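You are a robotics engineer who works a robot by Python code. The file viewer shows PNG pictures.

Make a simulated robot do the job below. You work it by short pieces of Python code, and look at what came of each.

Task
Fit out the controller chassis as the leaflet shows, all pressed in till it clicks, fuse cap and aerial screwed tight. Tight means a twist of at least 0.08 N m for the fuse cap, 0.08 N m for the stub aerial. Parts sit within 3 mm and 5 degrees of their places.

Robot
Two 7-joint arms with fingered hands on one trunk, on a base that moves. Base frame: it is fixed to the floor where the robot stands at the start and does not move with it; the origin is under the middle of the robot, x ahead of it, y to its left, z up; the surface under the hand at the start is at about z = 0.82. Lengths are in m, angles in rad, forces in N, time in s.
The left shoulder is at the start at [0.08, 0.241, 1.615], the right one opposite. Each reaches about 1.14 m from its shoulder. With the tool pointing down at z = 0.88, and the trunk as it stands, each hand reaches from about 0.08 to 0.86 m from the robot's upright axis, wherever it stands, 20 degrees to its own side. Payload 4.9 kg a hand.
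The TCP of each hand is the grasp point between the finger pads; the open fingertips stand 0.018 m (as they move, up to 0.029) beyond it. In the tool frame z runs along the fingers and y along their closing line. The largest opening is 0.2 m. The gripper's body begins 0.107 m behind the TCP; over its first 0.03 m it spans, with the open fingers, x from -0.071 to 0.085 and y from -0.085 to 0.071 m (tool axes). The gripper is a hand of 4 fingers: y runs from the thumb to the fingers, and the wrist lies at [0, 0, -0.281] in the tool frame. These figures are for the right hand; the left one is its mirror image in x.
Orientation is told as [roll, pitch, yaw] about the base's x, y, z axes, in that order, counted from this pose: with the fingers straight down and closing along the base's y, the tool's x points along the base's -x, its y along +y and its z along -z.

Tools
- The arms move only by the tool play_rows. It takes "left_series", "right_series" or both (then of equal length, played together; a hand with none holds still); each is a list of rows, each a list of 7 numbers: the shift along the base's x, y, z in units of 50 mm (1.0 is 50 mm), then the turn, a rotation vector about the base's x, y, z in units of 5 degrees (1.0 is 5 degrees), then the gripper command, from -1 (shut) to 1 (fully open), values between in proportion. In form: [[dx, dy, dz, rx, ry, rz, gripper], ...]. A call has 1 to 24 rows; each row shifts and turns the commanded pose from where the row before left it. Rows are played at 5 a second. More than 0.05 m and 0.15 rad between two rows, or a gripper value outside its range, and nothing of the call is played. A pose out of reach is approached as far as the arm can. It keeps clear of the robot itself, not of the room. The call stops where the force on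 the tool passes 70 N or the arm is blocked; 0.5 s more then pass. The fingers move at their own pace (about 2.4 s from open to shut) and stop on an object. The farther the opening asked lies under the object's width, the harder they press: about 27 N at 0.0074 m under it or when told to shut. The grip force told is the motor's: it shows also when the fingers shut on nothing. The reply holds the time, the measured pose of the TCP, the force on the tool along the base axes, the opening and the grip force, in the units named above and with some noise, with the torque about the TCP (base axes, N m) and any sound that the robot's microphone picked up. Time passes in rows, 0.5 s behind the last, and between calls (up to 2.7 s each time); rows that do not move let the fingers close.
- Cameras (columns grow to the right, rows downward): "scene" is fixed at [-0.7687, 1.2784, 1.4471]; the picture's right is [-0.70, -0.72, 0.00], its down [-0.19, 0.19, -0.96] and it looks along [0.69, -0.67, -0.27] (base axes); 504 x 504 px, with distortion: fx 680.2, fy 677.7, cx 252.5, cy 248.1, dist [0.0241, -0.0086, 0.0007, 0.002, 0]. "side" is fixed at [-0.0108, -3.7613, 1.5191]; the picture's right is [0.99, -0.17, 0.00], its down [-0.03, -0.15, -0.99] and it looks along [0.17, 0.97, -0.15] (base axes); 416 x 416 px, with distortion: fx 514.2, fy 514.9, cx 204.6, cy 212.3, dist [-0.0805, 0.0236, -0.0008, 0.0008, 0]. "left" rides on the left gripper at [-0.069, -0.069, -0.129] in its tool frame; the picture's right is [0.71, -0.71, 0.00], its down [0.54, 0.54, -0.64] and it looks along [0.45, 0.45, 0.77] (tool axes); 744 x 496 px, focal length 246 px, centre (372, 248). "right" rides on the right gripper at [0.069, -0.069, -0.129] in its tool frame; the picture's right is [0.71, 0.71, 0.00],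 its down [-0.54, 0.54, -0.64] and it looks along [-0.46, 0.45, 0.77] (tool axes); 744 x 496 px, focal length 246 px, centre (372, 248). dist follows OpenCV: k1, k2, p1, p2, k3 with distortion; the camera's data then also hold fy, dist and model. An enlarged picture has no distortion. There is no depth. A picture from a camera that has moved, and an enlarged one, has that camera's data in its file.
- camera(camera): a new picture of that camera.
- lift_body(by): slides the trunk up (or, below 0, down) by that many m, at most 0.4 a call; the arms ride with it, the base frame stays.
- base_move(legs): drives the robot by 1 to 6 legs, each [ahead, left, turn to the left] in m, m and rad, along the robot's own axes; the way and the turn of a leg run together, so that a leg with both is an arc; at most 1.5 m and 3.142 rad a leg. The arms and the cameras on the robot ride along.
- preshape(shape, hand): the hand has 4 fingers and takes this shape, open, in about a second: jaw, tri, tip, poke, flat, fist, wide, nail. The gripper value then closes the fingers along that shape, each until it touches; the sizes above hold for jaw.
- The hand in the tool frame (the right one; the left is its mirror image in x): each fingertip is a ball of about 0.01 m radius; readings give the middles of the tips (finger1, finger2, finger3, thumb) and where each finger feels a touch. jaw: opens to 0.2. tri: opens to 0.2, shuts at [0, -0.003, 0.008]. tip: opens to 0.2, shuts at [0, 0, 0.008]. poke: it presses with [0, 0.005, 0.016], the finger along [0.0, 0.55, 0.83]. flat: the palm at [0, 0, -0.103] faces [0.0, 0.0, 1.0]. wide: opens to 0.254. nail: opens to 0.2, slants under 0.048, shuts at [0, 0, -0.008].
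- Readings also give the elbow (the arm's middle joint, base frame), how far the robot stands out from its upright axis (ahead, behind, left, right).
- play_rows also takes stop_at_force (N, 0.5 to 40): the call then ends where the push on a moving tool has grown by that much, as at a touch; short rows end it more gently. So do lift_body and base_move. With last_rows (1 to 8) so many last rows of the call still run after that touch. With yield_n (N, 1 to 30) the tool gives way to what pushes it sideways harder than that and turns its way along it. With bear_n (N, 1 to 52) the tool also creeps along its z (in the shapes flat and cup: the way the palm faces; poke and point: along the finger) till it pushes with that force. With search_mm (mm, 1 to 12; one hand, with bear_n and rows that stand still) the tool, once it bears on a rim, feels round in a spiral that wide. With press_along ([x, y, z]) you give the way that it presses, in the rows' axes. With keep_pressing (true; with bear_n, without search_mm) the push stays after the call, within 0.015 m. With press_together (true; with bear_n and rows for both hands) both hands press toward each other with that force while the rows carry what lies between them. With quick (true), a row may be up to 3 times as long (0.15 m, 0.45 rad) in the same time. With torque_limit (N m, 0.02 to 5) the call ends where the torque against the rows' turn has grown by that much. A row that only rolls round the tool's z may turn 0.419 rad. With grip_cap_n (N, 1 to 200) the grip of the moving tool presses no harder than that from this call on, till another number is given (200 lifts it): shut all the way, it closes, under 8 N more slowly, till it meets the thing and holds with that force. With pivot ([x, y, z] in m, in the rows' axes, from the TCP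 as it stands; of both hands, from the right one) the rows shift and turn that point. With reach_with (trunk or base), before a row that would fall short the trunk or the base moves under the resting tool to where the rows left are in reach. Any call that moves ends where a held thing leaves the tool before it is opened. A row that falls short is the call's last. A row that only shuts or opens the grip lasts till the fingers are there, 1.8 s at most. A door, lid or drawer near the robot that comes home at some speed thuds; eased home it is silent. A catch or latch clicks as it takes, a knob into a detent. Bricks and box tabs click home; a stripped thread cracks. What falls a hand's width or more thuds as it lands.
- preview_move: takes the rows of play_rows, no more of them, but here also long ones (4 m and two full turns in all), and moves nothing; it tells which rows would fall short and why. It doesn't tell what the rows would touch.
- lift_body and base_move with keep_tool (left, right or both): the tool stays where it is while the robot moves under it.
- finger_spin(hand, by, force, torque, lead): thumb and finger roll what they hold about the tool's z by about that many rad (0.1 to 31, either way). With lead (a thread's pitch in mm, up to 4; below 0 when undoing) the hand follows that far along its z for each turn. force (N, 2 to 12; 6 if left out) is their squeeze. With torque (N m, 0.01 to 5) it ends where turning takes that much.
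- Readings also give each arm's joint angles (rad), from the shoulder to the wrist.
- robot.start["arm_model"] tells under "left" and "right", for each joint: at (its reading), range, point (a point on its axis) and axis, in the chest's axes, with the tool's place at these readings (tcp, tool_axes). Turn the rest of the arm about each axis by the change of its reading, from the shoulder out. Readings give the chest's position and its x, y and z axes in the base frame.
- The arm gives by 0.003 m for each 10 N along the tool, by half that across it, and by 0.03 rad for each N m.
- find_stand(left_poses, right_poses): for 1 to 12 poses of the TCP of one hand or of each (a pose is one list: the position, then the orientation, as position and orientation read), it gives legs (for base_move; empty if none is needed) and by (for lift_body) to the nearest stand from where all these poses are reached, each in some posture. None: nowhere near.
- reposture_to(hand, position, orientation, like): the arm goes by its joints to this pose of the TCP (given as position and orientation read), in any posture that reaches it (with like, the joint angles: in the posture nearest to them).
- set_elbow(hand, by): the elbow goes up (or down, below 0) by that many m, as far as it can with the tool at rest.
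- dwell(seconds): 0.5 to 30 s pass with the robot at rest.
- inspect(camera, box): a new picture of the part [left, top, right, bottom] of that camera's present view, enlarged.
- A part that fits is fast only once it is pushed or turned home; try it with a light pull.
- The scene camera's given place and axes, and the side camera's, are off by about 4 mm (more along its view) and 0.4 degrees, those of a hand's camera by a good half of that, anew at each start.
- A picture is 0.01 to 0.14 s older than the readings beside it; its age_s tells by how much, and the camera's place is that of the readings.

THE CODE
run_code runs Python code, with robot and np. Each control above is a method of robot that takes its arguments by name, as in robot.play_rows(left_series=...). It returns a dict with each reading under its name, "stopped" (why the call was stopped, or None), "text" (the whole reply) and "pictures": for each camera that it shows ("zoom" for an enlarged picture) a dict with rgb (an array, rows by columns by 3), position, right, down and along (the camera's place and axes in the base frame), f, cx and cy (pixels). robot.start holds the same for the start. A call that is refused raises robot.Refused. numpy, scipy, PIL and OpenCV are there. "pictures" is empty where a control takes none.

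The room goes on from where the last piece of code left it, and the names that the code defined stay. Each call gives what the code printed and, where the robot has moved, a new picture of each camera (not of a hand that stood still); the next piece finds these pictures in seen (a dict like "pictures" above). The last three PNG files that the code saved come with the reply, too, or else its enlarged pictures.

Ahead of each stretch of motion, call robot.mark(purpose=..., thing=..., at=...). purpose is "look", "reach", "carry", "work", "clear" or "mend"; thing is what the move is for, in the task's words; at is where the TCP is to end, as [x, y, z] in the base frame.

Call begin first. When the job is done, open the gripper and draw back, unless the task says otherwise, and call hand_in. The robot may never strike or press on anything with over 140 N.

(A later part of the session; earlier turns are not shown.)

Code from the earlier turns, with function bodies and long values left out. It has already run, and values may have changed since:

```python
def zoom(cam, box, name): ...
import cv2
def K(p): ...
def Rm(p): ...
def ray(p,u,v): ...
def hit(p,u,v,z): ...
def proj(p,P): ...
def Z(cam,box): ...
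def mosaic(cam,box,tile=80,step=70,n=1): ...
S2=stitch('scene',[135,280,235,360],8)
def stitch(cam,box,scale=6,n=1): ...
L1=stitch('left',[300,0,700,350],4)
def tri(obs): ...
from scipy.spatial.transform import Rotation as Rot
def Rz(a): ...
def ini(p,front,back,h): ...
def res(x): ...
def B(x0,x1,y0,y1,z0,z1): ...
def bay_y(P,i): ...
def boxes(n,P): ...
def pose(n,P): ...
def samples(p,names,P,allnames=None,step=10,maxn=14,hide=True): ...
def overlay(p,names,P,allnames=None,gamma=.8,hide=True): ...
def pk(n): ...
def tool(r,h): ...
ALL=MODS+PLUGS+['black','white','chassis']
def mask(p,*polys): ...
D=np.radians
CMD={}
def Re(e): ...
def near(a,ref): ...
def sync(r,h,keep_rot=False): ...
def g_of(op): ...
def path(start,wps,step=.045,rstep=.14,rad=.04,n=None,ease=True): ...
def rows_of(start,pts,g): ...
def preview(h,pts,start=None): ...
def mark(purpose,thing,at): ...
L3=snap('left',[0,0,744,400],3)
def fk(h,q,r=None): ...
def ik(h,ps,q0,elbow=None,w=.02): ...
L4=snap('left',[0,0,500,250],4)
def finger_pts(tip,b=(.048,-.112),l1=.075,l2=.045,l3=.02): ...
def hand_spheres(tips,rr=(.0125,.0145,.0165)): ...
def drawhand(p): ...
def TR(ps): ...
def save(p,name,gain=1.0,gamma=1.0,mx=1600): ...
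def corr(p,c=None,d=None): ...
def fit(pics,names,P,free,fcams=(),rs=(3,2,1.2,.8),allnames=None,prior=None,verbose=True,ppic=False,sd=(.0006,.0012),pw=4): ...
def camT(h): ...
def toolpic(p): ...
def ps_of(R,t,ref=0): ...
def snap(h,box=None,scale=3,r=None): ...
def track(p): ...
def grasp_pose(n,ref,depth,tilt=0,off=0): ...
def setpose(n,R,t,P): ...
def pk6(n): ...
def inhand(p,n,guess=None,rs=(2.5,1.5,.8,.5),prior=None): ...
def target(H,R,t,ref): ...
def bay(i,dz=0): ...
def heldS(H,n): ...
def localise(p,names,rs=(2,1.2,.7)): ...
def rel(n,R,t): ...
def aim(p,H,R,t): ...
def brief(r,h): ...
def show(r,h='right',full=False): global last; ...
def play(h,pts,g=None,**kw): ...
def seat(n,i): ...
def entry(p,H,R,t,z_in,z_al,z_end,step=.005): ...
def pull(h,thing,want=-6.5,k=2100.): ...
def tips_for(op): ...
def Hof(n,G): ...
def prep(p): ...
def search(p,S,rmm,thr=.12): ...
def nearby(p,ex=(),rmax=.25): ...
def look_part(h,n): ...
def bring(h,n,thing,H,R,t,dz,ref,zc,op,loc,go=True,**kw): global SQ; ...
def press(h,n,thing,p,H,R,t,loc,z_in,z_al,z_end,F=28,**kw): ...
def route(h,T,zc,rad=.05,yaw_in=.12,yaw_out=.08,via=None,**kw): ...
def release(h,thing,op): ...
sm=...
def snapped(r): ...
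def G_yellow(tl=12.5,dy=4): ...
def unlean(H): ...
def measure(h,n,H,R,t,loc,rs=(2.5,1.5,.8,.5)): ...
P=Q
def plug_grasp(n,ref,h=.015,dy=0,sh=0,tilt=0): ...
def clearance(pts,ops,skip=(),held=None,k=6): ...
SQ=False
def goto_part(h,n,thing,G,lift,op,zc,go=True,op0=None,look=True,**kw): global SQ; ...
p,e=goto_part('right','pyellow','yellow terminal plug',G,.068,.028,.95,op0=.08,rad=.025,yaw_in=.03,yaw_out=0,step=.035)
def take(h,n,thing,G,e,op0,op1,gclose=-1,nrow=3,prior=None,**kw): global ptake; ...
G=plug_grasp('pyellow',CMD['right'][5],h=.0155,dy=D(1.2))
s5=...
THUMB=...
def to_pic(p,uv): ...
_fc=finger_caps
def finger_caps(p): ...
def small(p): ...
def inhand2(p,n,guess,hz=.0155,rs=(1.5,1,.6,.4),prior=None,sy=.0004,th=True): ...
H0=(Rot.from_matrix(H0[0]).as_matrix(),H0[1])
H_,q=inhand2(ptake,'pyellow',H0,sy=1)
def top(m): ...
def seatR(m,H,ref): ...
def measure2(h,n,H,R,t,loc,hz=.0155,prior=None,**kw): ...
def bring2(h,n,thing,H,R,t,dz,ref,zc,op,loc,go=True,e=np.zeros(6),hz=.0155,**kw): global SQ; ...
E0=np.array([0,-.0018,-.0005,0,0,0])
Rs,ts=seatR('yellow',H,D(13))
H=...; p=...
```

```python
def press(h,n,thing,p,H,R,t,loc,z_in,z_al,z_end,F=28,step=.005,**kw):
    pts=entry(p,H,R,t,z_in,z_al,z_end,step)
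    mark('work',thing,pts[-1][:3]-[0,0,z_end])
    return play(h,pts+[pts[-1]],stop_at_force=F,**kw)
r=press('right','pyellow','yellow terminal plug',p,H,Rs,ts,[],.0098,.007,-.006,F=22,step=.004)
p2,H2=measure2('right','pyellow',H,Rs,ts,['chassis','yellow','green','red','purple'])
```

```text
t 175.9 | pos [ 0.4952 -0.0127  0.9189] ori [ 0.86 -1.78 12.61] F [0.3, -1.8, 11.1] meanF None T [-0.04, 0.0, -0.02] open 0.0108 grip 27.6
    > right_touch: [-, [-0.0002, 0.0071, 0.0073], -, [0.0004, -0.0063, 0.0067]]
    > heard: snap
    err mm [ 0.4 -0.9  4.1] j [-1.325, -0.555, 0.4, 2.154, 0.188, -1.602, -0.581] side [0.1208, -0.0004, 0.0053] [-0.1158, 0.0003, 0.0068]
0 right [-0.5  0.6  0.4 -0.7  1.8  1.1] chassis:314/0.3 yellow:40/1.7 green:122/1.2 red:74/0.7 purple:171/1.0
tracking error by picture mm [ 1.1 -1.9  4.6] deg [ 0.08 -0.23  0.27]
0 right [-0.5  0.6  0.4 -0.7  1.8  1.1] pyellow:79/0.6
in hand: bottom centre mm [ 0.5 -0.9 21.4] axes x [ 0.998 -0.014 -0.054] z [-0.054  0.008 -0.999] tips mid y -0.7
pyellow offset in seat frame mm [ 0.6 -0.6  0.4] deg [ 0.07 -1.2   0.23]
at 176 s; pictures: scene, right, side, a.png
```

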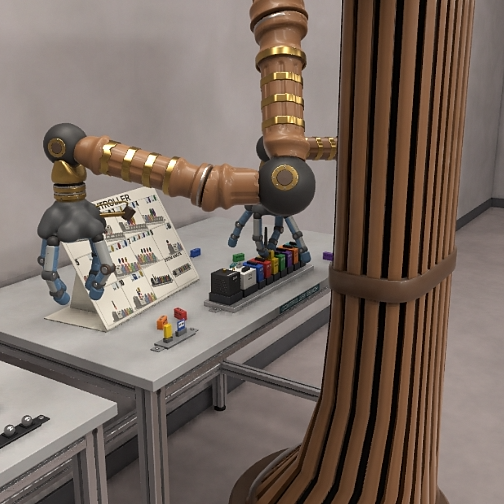

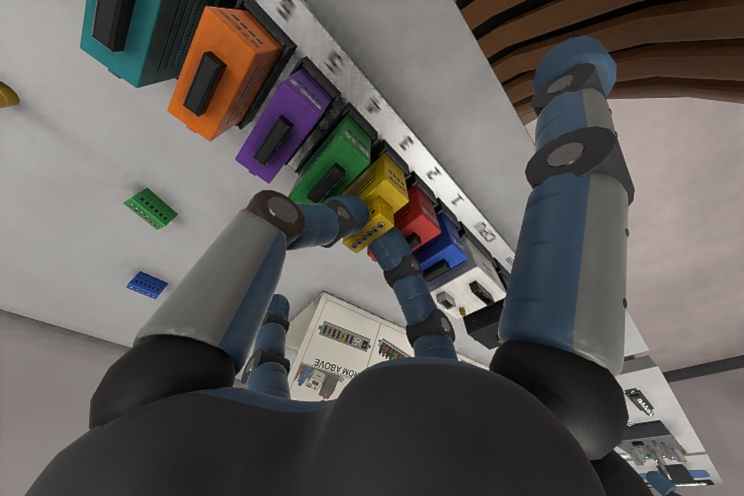

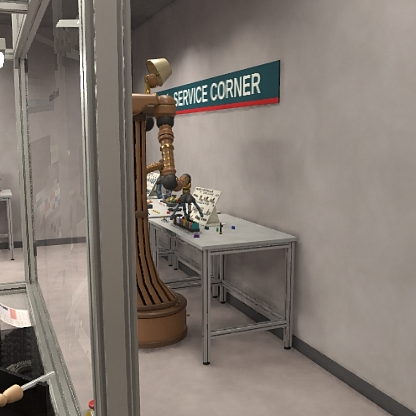

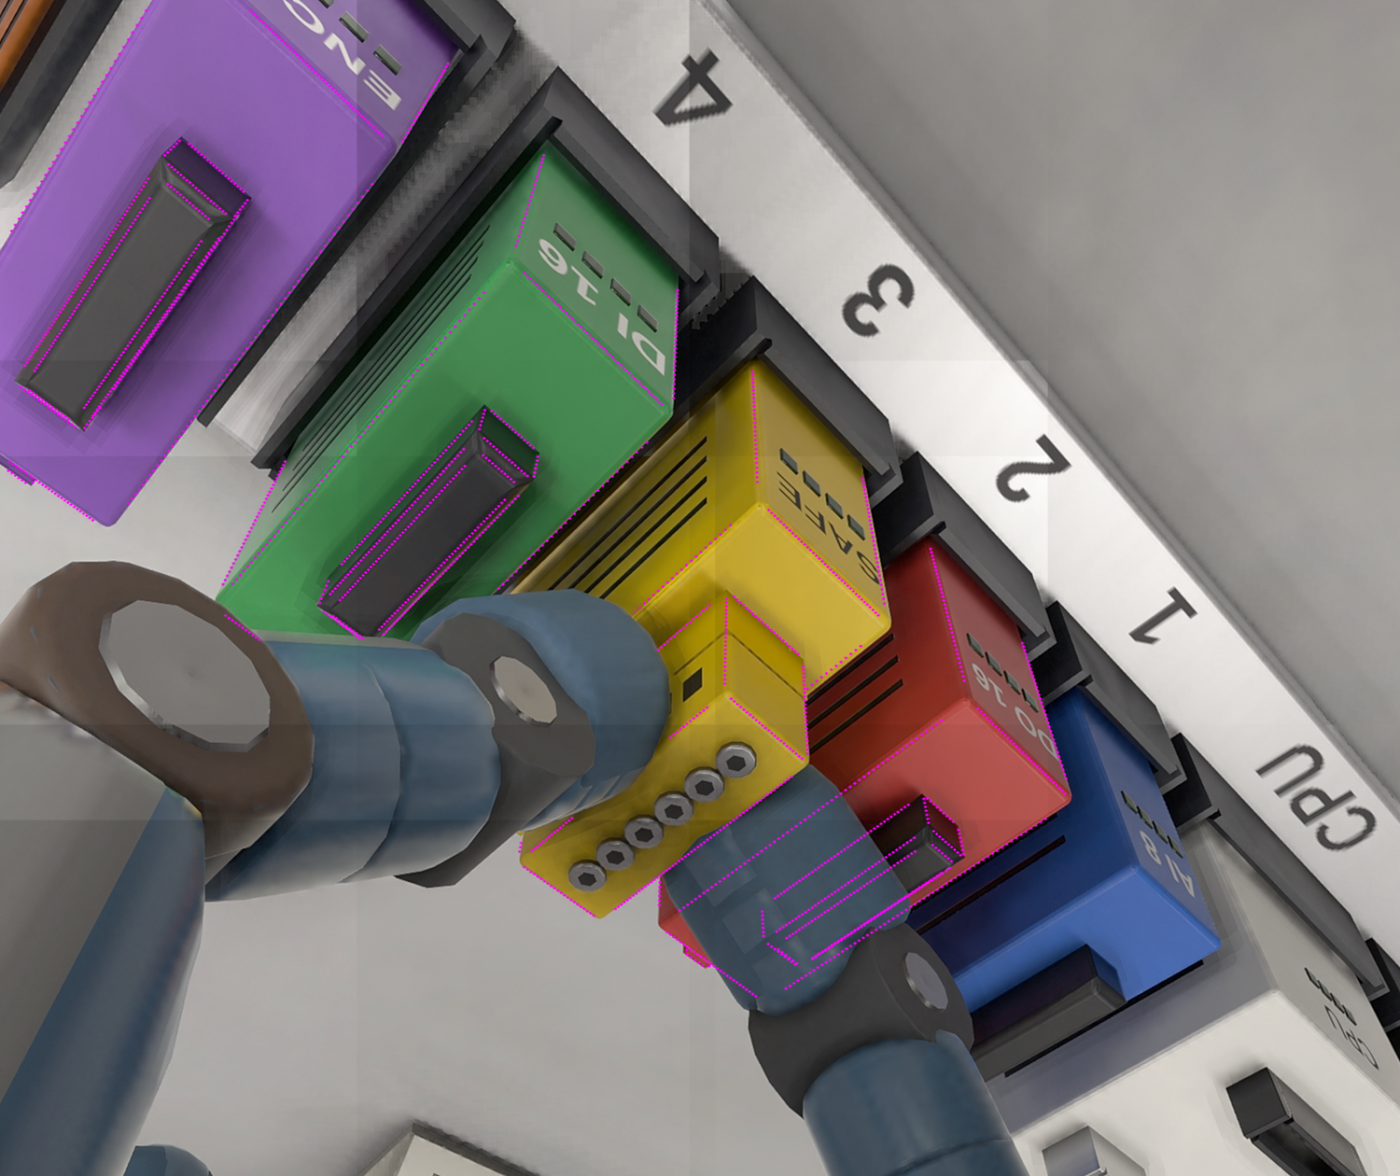

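```python
def seatplug(m):
    n='p'+m
    for s in('.r','.p','.a','.x','.y'): P[n+s]=0.
    P[n+'.z']=P['mH'];P[n+'.on']=m
r=pull('right','yellow terminal plug',-4,k=2500)
seatplug('yellow')
G=plug_grasp('pblue',D(-79),h=.0155)
goto_part('right','pblue','blue terminal plug',G,.035,.028,.955,go=False,rad=.03,yaw_in=0,yaw_out=.03,via=(.68,-.075,.5))
```

```text
t 176.8 | pos [ 0.4954 -0.0133  0.9203] ori [ 0.74 -1.72 12.55] F [0.8, 0.7, -2.3] meanF [0.54, 0.83, -1.8] T [-0.02, 0.04, 0.0] open 0.0111 grip 26.6
    > right_touch: [-, [-0.0001, 0.0066, 0.0068], -, [0.0001, -0.0072, 0.007]]
    err mm [ 0.6 -1.5 -0.5] j [-1.323, -0.555, 0.401, 2.155, 0.19, -1.607, -0.583] side [0.1208, -0.0004, 0.0053] [-0.1158, 0.0003, 0.0068]
clearance mm: [('pyellow', 9, 0.0), ('red', 20, 0.0), ('green', 20, 0.0), ('pblue', 21, 13.0), ('yellow', 23, 0.0), ('leaflet', 25, 9.5)]
14 rows: every row is in reach
right fingertips at the last pose, as now bent (base frame): [[0.818, 0.077, 0.875], [0.855, -0.039, 0.873], [0.865, -0.155, 0.873], [0.828, -0.044, 0.873]]
at 177 s; pictures: scene, side
```

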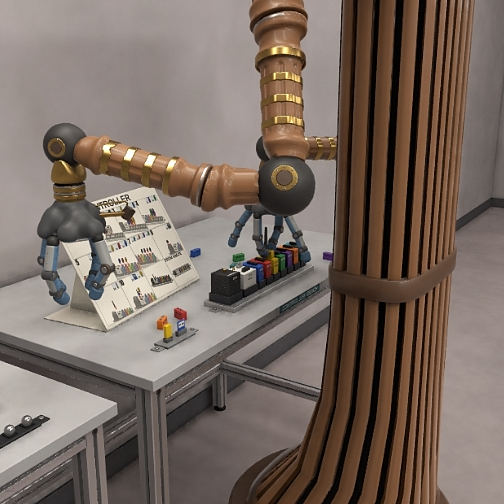

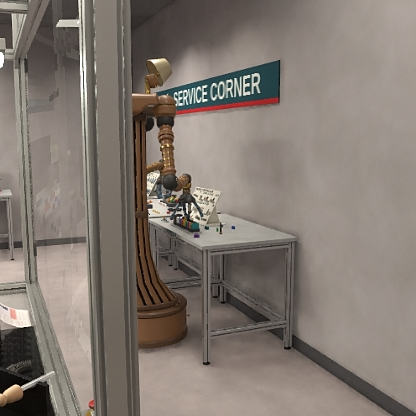

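```python
r=release('right','yellow terminal plug',.021)
p,e=goto_part('right','pblue','blue terminal plug',G,.035,.028,.955,op0=.021,rad=.03,yaw_in=0,yaw_out=.03,via=(.73,-.10,.6))
```

```text
t 178.5 | pos [ 0.4949 -0.0137  0.9204] ori [ 0.74 -1.72 12.55] F [-0.9, 0.7, -0.3] meanF None T [0.02, 0.01, 0.01] open 0.021 grip 0.1
    err mm [ 0.1 -1.9  0.2] j [-1.323, -0.557, 0.4, 2.157, 0.19, -1.606, -0.581] side [0.1446, 0.0002, -0.0118] [-0.144, -0.0002, -0.0127]
clearance mm: [('pyellow', 9, 0.0), ('red', 19, 0.0), ('green', 20, 0.0), ('pblue', 21, 13.0), ('yellow', 23, 0.0), ('leaflet', 37, 9.75)]
clearance mm: [('pyellow', 7, 0.0), ('red', 20, 0.0), ('yellow', 21, 0.0)]
t 181.8 | pos [ 0.8418 -0.04    0.8796] ori [ -0.23  -0.11 -78.5 ] F [-0.2, 0.8, -1.2] meanF None T [0.0, 0.01, 0.0] open 0.0267 grip 0.1
    err mm [-0.8 -0.  -0.6] j [-0.871, 0.321, 1.054, 1.419, -0.278, -1.581, -0.147] side [0.1466, -0.0001, -0.0135] [-0.146, 0.0, -0.0123]
0 right [ 0.7  0.3 -1.4  0.2  0.3  0.5] pblue:45/0.3 pgreen:90/0.7
tracking error by picture mm [-0.5  0.   0.2] deg [-0.13 -0.08  0.27]
0 right [ 0.7  0.3 -1.4  0.2  0.3  0.5] pblue:44/0.3
part moved by [-0.0616 -0.0246  0.1307]
at 182 s; pictures: scene, right, side, a.png
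```

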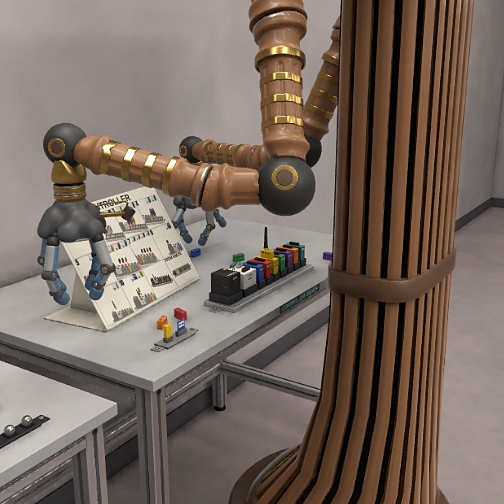

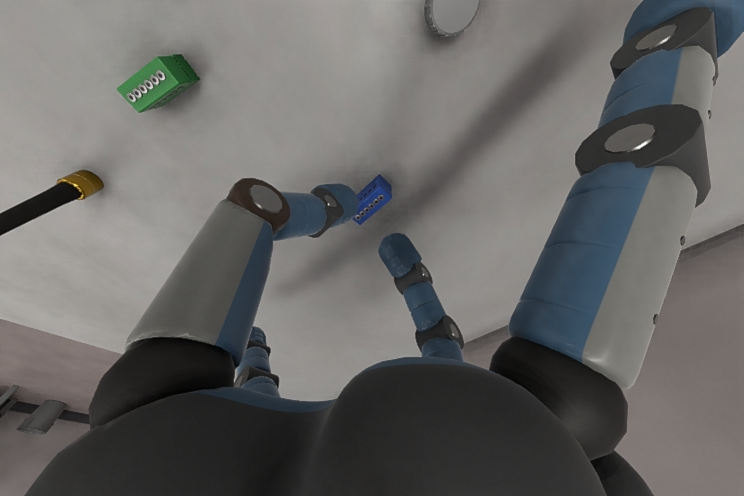

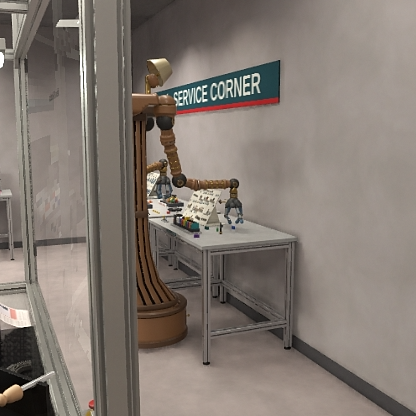

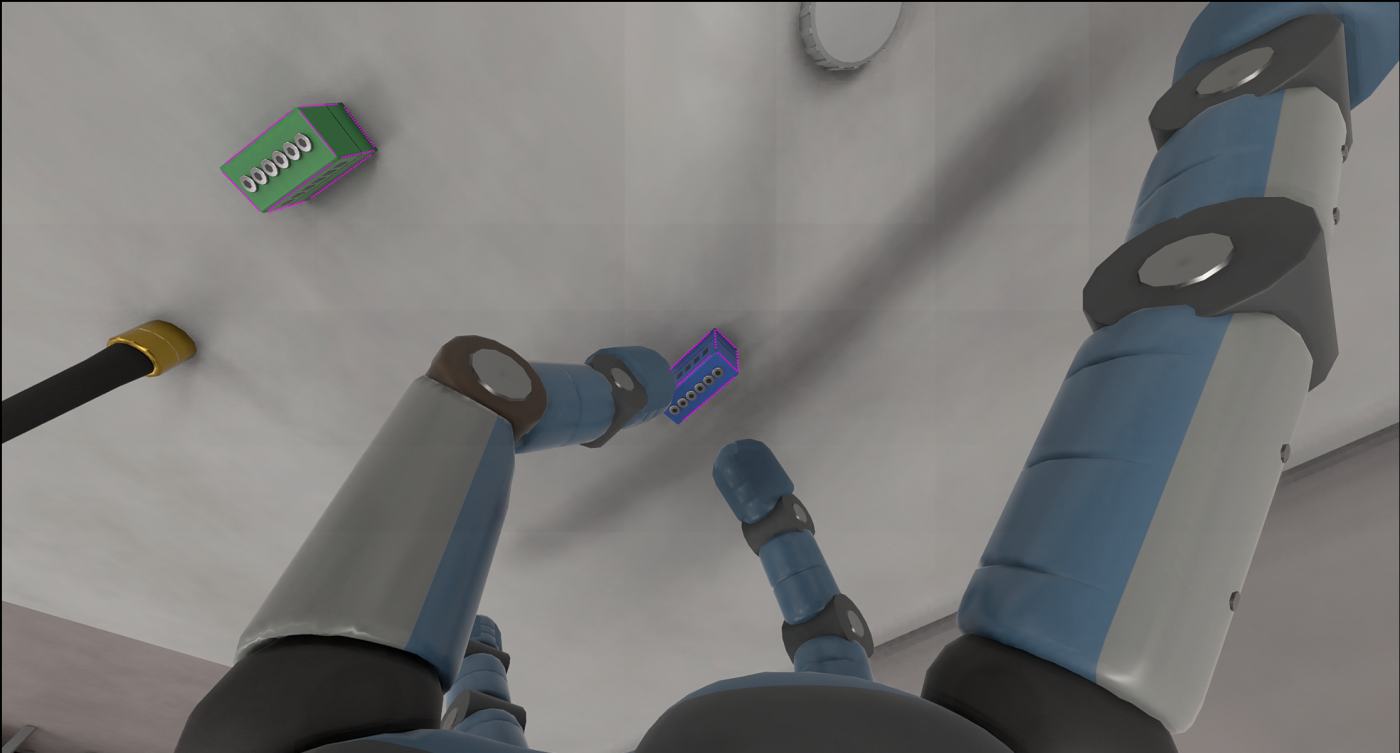

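```python
sm=sm.replace("                    u=np.zeros((2,3))","                    if n in PLUGS and ax!=2 and s2<0: bev=0.\n                    u=np.zeros((2,3))");exec(sm)
Hc,q=inhand2(ptake,'pyellow',H0,sy=1);print('check on the yellow plug',np.degrees([P['pyellow.r'],P['pyellow.p']]),P['pyellow.z']);seatplug('yellow')
def take2(h,n,thing,G,e,op0,op1,gclose=-1,nrow=3,hz=.0155,**kw):
    global ptake
    e=e*np.array([1,1,1,.4,.4,1]);Hg=Hof(n,G)
    pts=list(path(CMD[h],[G-e],n=nrow))
    for q in pts: q[:2]=pts[-1][:2];q[3:]=pts[-1][3:]
    mark('reach',thing,G)
    r=play(h,pts+[pts[-1]]*2,g=[g_of(o) for o in np.linspace(op0,op1,nrow)]+[g_of(op1),gclose],**kw)
    ptake=snap(h,[250,90,500,300],6)
    H,q=inhand2(ptake,n,Hg,hz,prior={n+'.p':.004,n+'.r':.004})
    print('world tilt deg',np.degrees([P[n+'.r'],P[n+'.p']]).round(2),'z',round(P[n+'.z']*1000,1))
    save(overlay(q,[n],P,ALL)[400:1100,400:1200],'a.png')
    return H
def measure2(h,n,H,R,t,loc,hz=.0155,**kw):
    p=snap(h,[150,0,600,340],4)
    Rt,tt=toolpic(p);setpose(n,Rt@H[0],tt+Rt@H[1],P)
    localise(p,loc);track(p)
    z=snap(h,[250,90,500,300],6);z['d']=p['d'];z['T']=p['T']
    H,q=inhand2(z,n,H,hz,prior={n+'.p':.003,n+'.r':.003},**kw);rel(n,R,t)
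    save(overlay(q,[m for m in loc if m!='chassis']+[n],P,ALL,gamma=.75),'a.png',mx=1200)
    return p,H
Rpb=p
G=plug_grasp('pblue',CMD['right'][5],h=.0155)
H=take2('right','pblue','blue terminal plug',G,e,.028,.026)
Rs,ts=seatR('blue',H,D(13))
bring2('right','pblue','blue terminal plug',H,Rs,ts,.0125,D(13),.96,.011,[],go=False,e=E0,rad=.03,yaw_in=0,yaw_out=.03,via=(.70,-.11,.35))
```

```text
0 right [] pyellow:69/0.3
in hand: bottom centre mm [-0.4 -0.5 22.9] axes x [ 1.    -0.001 -0.007] z [-0.007  0.004 -1.   ] tips mid y -0.7
check on the yellow plug [-0.0529 -0.1943] 0.0015867654065059382
t 184.4 | pos [ 0.8414 -0.0408  0.8451] ori [ -0.17   0.   -78.95] F [-0.3, 0.1, -0.1] meanF [-0.07, 0.0, 0.24] T [0.01, -0.03, -0.03] open 0.0092 grip 27.1
    > right_touch: [-, [0.0006, 0.0083, 0.0079], -, [-0.0005, -0.0058, 0.0084]]
    err mm [-1.6 -0.8  0.1] j [-0.855, 0.335, 1.075, 1.325, -0.295, -1.492, -0.147] side [0.1301, 0.0004, -0.0019] [-0.1306, 0.0008, -0.0028]
0 right [] pblue:84/0.9
in hand: bottom centre mm [ 0.7  1.6 22.5] axes x [ 1.    -0.014  0.   ] z [ 0.     0.001 -1.   ] tips mid y 1.8
world tilt deg [0.2  0.25] z 0.6
target [0.4807 0.0593 0.9328] [ 0.2  0.2 12. ]
clearance mm: [('blue', 5, 14.0), ('white', 15, 14.0), ('red', 15, 14.0), ('pyellow', 24, 8.5), ('cap', 30, 0.0), ('leaflet', 36, 3.0)]
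15 rows: every row is in reach
right fingertips at the last pose, as now bent (base frame): [[0.353, 0.032, 0.935], [0.476, 0.073, 0.925], [0.608, 0.087, 0.935], [0.482, 0.048, 0.926]]
at 184 s; pictures: scene, right, side, a.png
```

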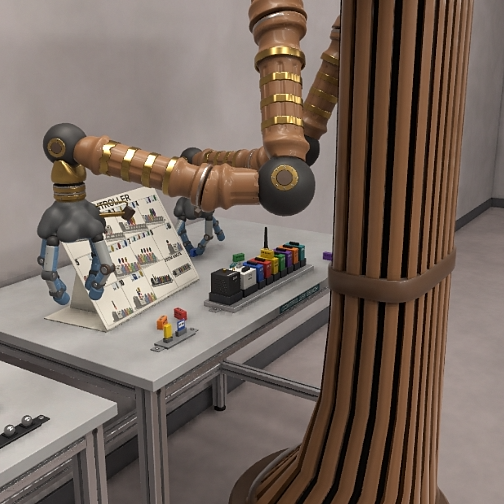

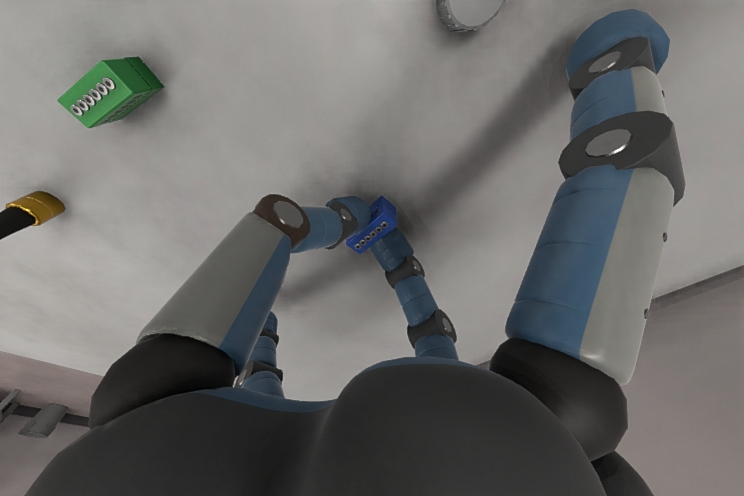

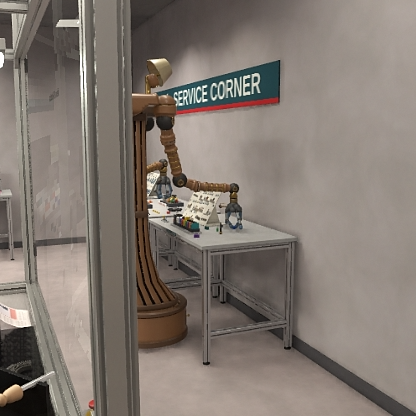

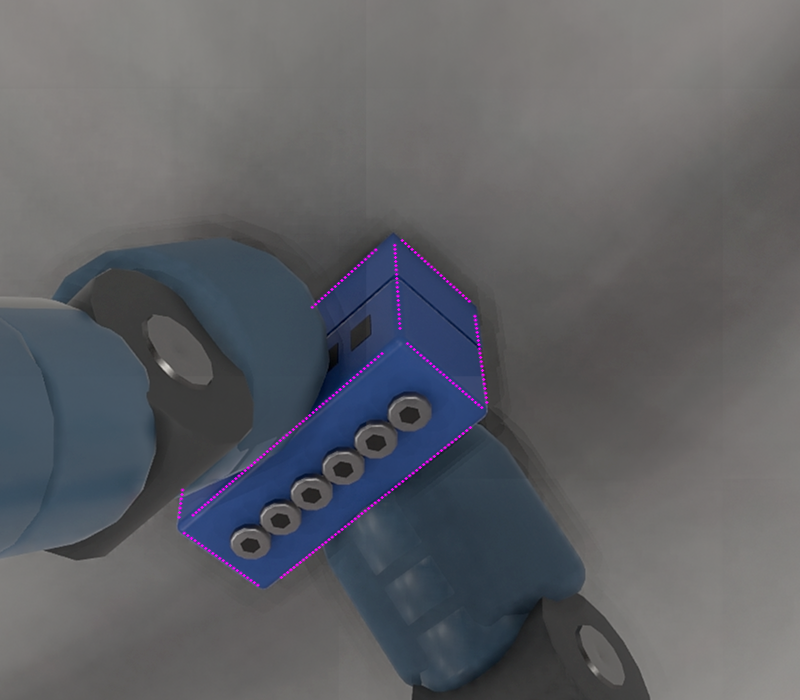

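```python
E0=np.array([.0008,-.0018,-.0005,0,0,0])
p,H=bring2('right','pblue','blue terminal plug',H,Rs,ts,.0125,D(13),.96,.011,['chassis','blue','red','yellow','green'],e=E0,rad=.03,yaw_in=0,yaw_out=.03,via=(.70,-.11,.35))
```

```text
target [0.4807 0.0593 0.9328] [ 0.2  0.2 12. ]
clearance mm: [('blue', 5, 14.0), ('white', 15, 14.0), ('red', 16, 14.0), ('pyellow', 24, 8.5), ('cap', 30, 0.0), ('leaflet', 36, 3.0)]
t 187.9 | pos [0.4794 0.0609 0.9326] ori [ 0.06  0.17 12.26] F [-1.0, 0.5, -0.3] meanF None T [-0.01, -0.01, -0.05] open 0.0091 grip 27.4
    > right_touch: [-, [0.0004, 0.0077, 0.0087], -, [0.0002, -0.0058, 0.0075]]
    err mm [-0.5 -0.2 -0.7] j [-1.468, -0.396, 0.461, 2.094, 0.178, -1.733, -0.497] side [0.1156, -0.0003, 0.007] [-0.1161, -0.0002, 0.0078]
0 right [-0.9 -0.2 -0.3 -0.7  3.1  0.3] chassis:311/0.2 blue:51/1.6 red:151/1.3 yellow:47/3.9 green:185/0.8
tracking error by picture mm [ 0.6 -1.6  0.2] deg [-0.04  0.09  0.16]
0 right [-0.9 -0.2 -0.3 -0.7  3.1  0.3] pblue:81/0.9
in hand: bottom centre mm [ 0.6  1.3 21.9] axes x [ 1.    -0.007 -0.002] z [-0.002  0.001 -1.   ] tips mid y 1.3
pblue offset in seat frame mm [ 0.1  0.1 13.7] deg [ 0.02 -0.2  -0.26]
at 188 s; pictures: scene, right, side, a.png
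```

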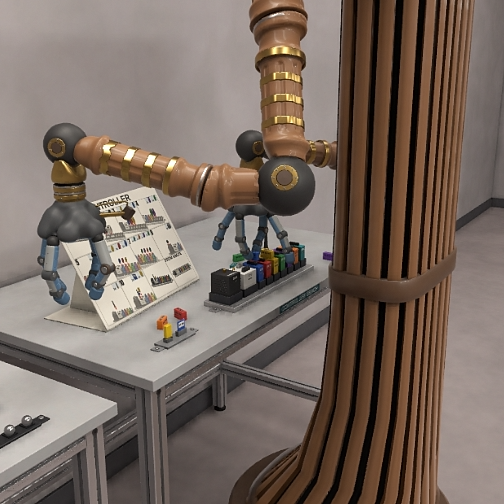

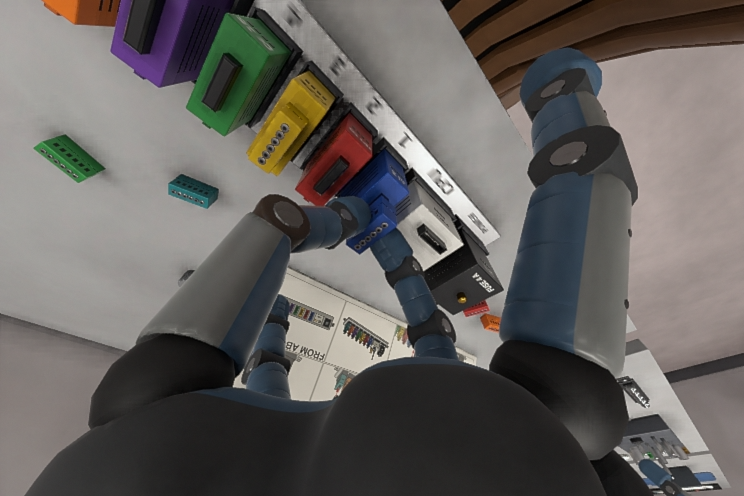

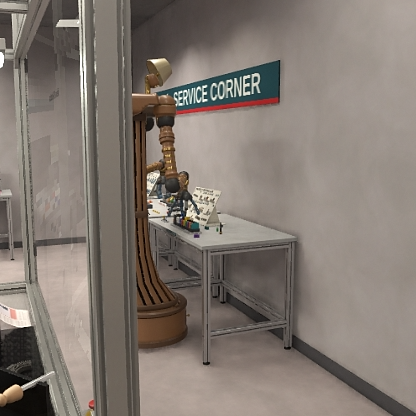

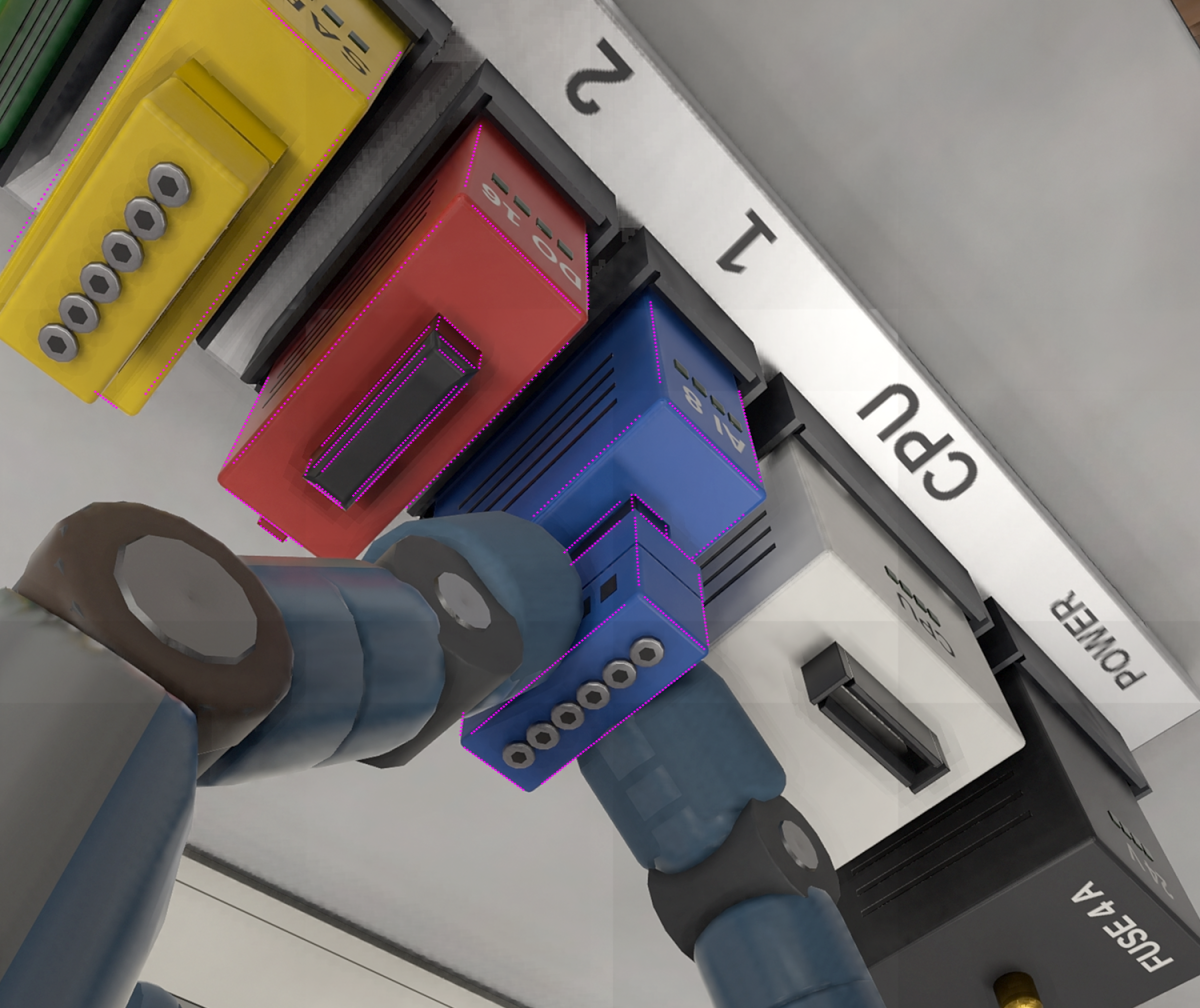

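```python
r=press('right','pblue','blue terminal plug',p,H,Rs,ts,[],.0098,.007,-.006,F=22,step=.004)
assert snapped(r)
r=pull('right','blue terminal plug',-4,k=2300)
seatplug('blue')
SQ='both'
for dy,sh in [(-12,-.006),(-15,-.006),(-18,-.006),(-20,-.004),(-20,0),(-24,0),(-15,-.009)]:
    print(dy,sh,end=' ');clearance([plug_grasp('pred',D(-5),h=.0155,dy=D(dy),sh=sh)],.03,skip=['table'])
hs=[hit(corr(S2),177,622,P['zt']+.004),hit(corr(S2),456,470,P['zt']+.004)];print(hs)
for q,uv in((L3,None),):save(q,'a.png',1.1,.85,mx=2000)
```

```text
t 189.7 | pos [0.4794 0.0612 0.919 ] ori [ 0.46 -0.17 12.61] F [1.3, 0.3, 12.2] meanF None T [-0.01, -0.03, -0.03] open 0.0092 grip 27.1
    > right_touch: [-, [0.0005, 0.0086, 0.0068], -, [0.0001, -0.0064, 0.0073]]
    > heard: snap
    err mm [-0.4  0.1  5.5] j [-1.464, -0.403, 0.449, 2.063, 0.173, -1.684, -0.504] side [0.1156, -0.0003, 0.007] [-0.1161, -0.0002, 0.0078]
t 190.5 | pos [0.4796 0.0618 0.92  ] ori [ 0.23 -0.06 12.61] F [2.1, 1.2, -2.3] meanF [1.97, 0.47, -3.39] T [0.01, -0.01, 0.0] open 0.0089 grip 27.6
    > right_touch: [-, [-0.0001, 0.0082, 0.0083], -, [-0.0004, -0.0059, 0.0081]]
    err mm [-0.2  0.7 -0.6] j [-1.463, -0.403, 0.447, 2.068, 0.171, -1.691, -0.503] side [0.1156, -0.0003, 0.007] [-0.1161, -0.0002, 0.0078]
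-12 -0.006 clearance mm: [('leaflet', -7, 0.0), ('pred', 5, 0.0), ('leafstand', 7, 0.0), ('porange', 10, 0.0), ('black', 42, 0.0), ('chassis', 44, 0.0)]
-15 -0.006 clearance mm: [('leaflet', -3, 0.0), ('pred', 5, 0.0), ('porange', 10, 0.0), ('leafstand', 12, 0.0), ('black', 43, 0.0), ('chassis', 45, 0.0)]
-18 -0.006 clearance mm: [('leaflet', 1, 0.0), ('pred', 4, 0.0), ('porange', 11, 0.0), ('leafstand', 17, 0.0), ('black', 45, 0.0), ('chassis', 47, 0.0)]
-20 -0.004 clearance mm: [('leaflet', 3, 0.0), ('pred', 4, 0.0), ('porange', 13, 0.0), ('leafstand', 19, 0.0), ('black', 46, 0.0), ('chassis', 48, 0.0)]
-20 0 clearance mm: [('leaflet', 0, 0.0), ('pred', 4, 0.0), ('leafstand', 15, 0.0), ('porange', 16, 0.0), ('black', 45, 0.0), ('chassis', 46, 0.0)]
-24 0 clearance mm: [('pred', 3, 0.0), ('leaflet', 6, 0.0), ('porange', 17, 0.0), ('leafstand', 22, 0.0), ('black', 47, 0.0), ('chassis', 49, 0.0)]
-15 -0.009 clearance mm: [('leaflet', -1, 0.0), ('pred', 5, 0.0), ('porange', 9, 0.0), ('leafstand', 15, 0.0), ('black', 44, 0.0), ('chassis', 46, 0.0)]
[array([0.3556, 0.4715, 0.8257]), array([0.384 , 0.3499, 0.8257])]
at 191 s; pictures: scene, right, side, a.png
```

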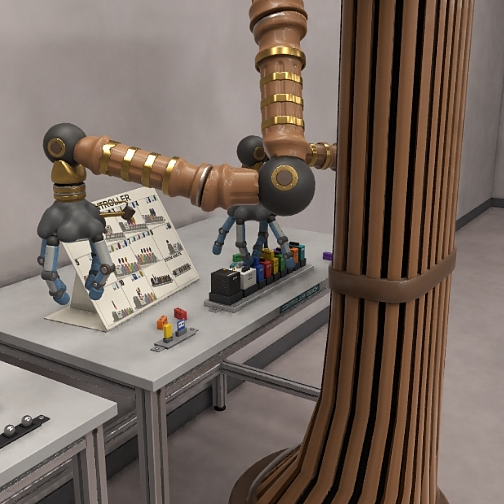

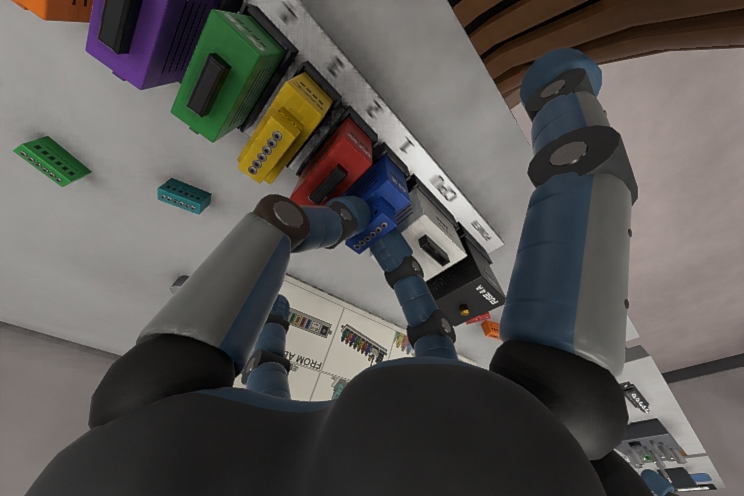

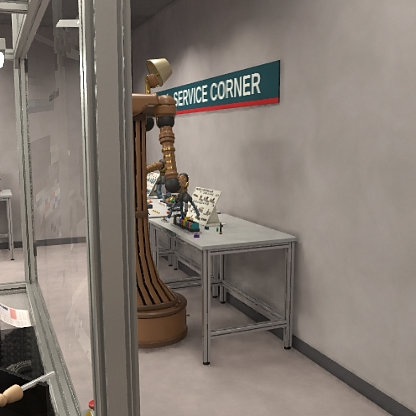

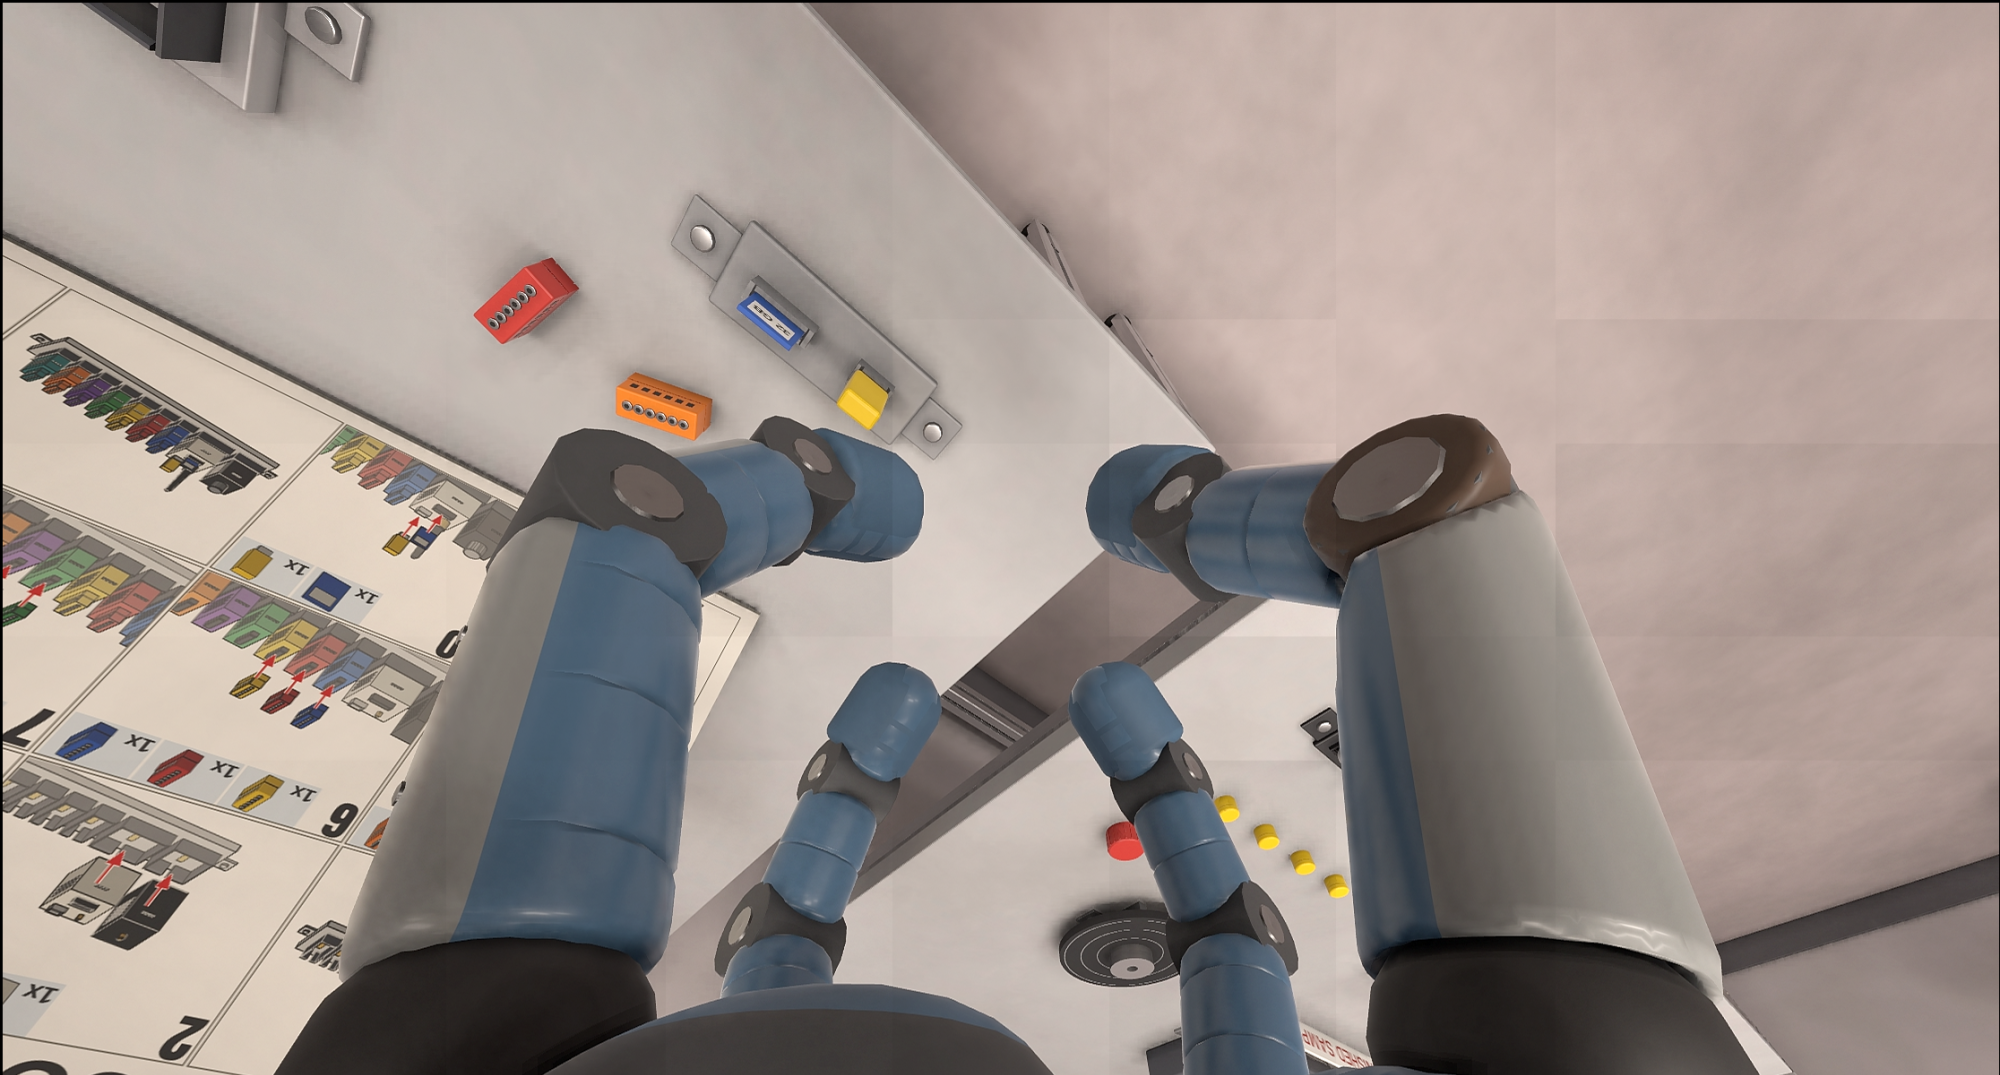

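```python
pl=robot.camera(camera='left')['pictures']['left']
save(pl,'a.png')
print(L3['rgb'].shape,L3['position'],L1['rgb'].shape,L1['position'],L4['rgb'].shape,L4['position'])
save(overlay(L3,['pred','porange'],P,ALL),'b.png')
ps=robot.camera(camera='scene')['pictures']['scene'];save(ps,'c.png')
```

```text
(1200, 2232, 3) [0.2544 0.3927 1.1614] (1400, 1600, 3) [0.7395 0.0368 1.197 ] (1000, 2000, 3) [0.3431 0.4463 1.1627]
at 191 s; pictures: a.png, b.png, c.png
```

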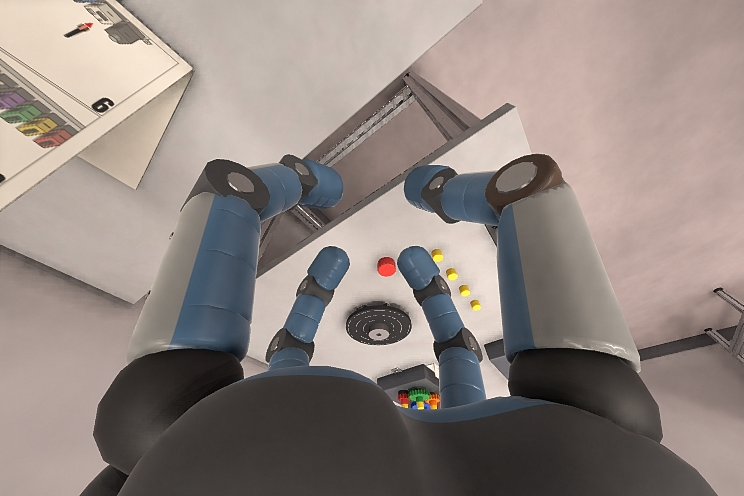

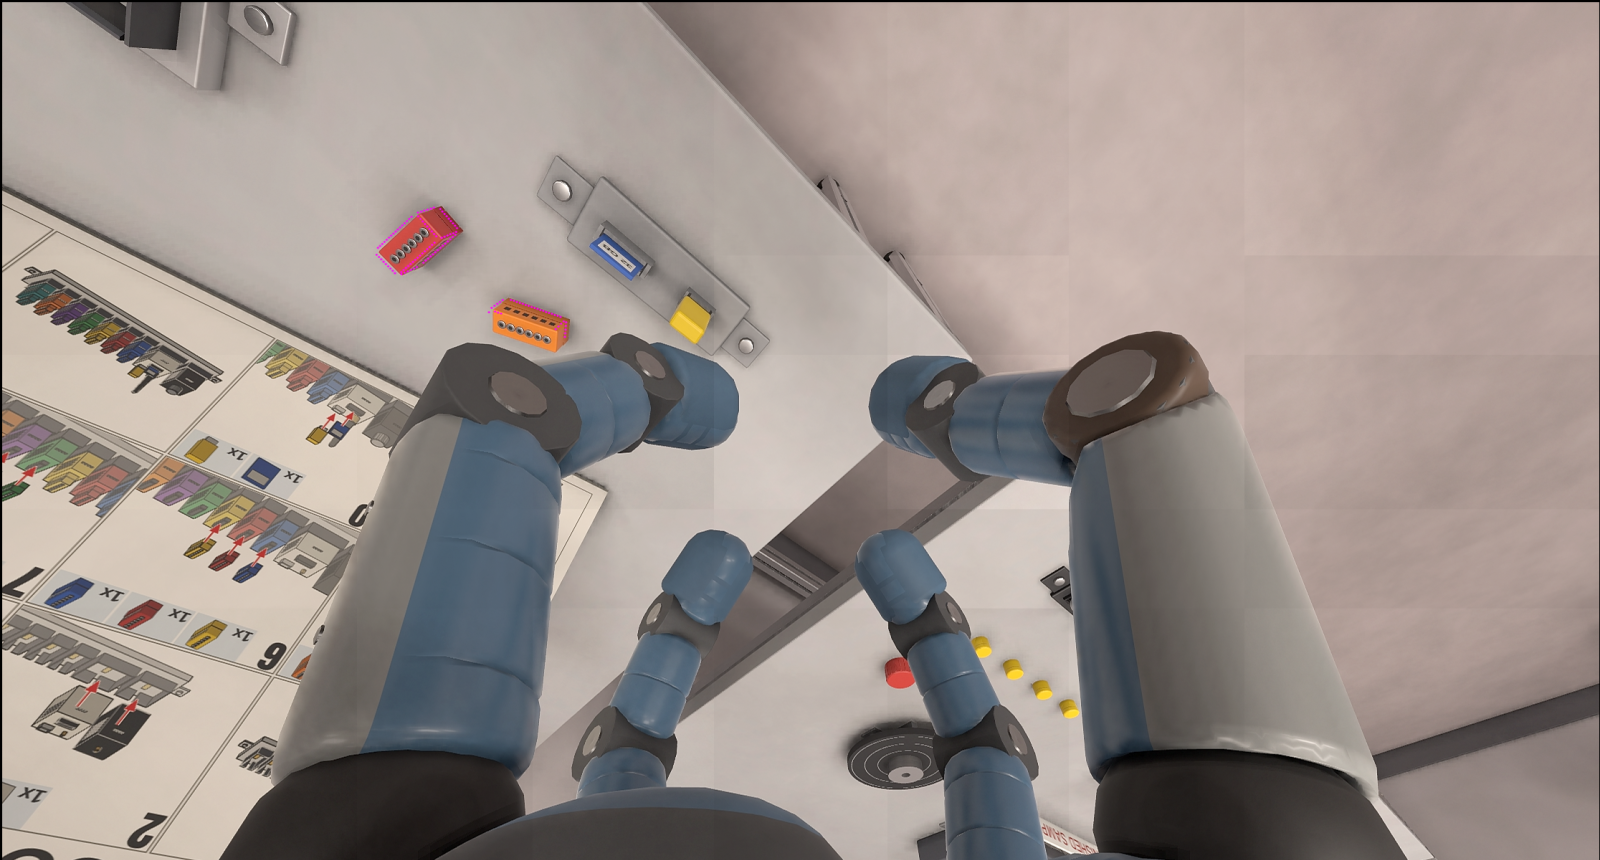

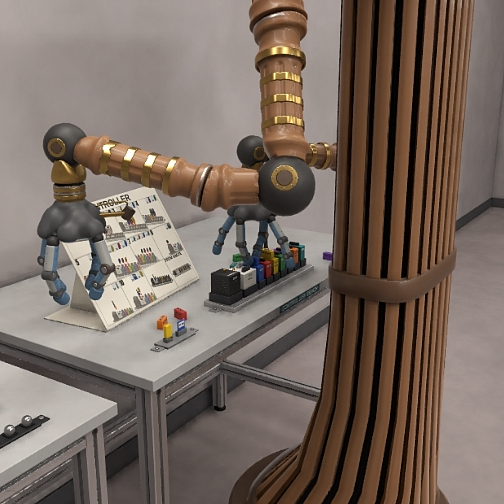

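```python
Sh=stitch('scene',[140,290,220,360],12,n=3)
save(Sh,'a.png')
def crop(p,c,half,sc):
    q=corr(p);uv=proj(q,c)[0];x0,y0=int(uv[0]-half),int(uv[1]-half)
    M=np.array([[sc,0,(-x0+.5)*sc-.5],[0,sc,(-y0+.5)*sc-.5]],float)
    o=dict(p);o['rgb']=cv2.warpAffine(p['rgb'],M,(int(2*half*sc),int(2*half*sc)),flags=cv2.INTER_CUBIC)
    o['f']=p['f']*sc;o['cx']=(p['cx']-x0+.5)*sc-.5;o['cy']=(p['cy']-y0+.5)*sc-.5
    if 'fy' in o: o['fy']=o['fy']*sc
    return o
print(L3.keys(),Sh.keys())
cL3=crop(L3,[.372,.41,.84],200,3);save(cL3,'b.png')
for nm in ['L1','L4','S2','R1','R3','Rb']:
    p=globals()[nm];print(nm,p['rgb'].shape,proj(corr(p),[.372,.41,.84]).round(),p['position'],round(p['f']))
cL4=crop(L4,[.372,.41,.84],300,2);save(cL4,'c.png')
```

```text
dict_keys(['position', 'right', 'down', 'along', 'f', 'cx', 'cy', 'rgb', 'cam', 'T', 'tips', 't', 'g', 'R0', 'd']) dict_keys(['position', 'right', 'down', 'along', 'f', 'cx', 'cy', 'rgb'])
L1 (1400, 1600, 3) [[ 285. 1270.]] [0.7395 0.0368 1.197 ] 984
L4 (1000, 2000, 3) [[1313.   50.]] [0.3431 0.4463 1.1627] 984
S2 (800, 800, 3) [[317. 494.]] [-0.7687  1.2784  1.4471] 5443
R1 (1650, 1150, 3) [[1956. 1316.]] [ 0.6032 -0.5299  1.2221] 1230
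R3 (1240, 1616, 3) [[1688. 1070.]] [ 0.8912 -0.3699  1.2239] 984
Rb (1200, 2232, 3) [[-3101.  -195.]] [ 0.7822 -0.2741  1.0589] 738
at 191 s; pictures: a.png, b.png, c.png
```

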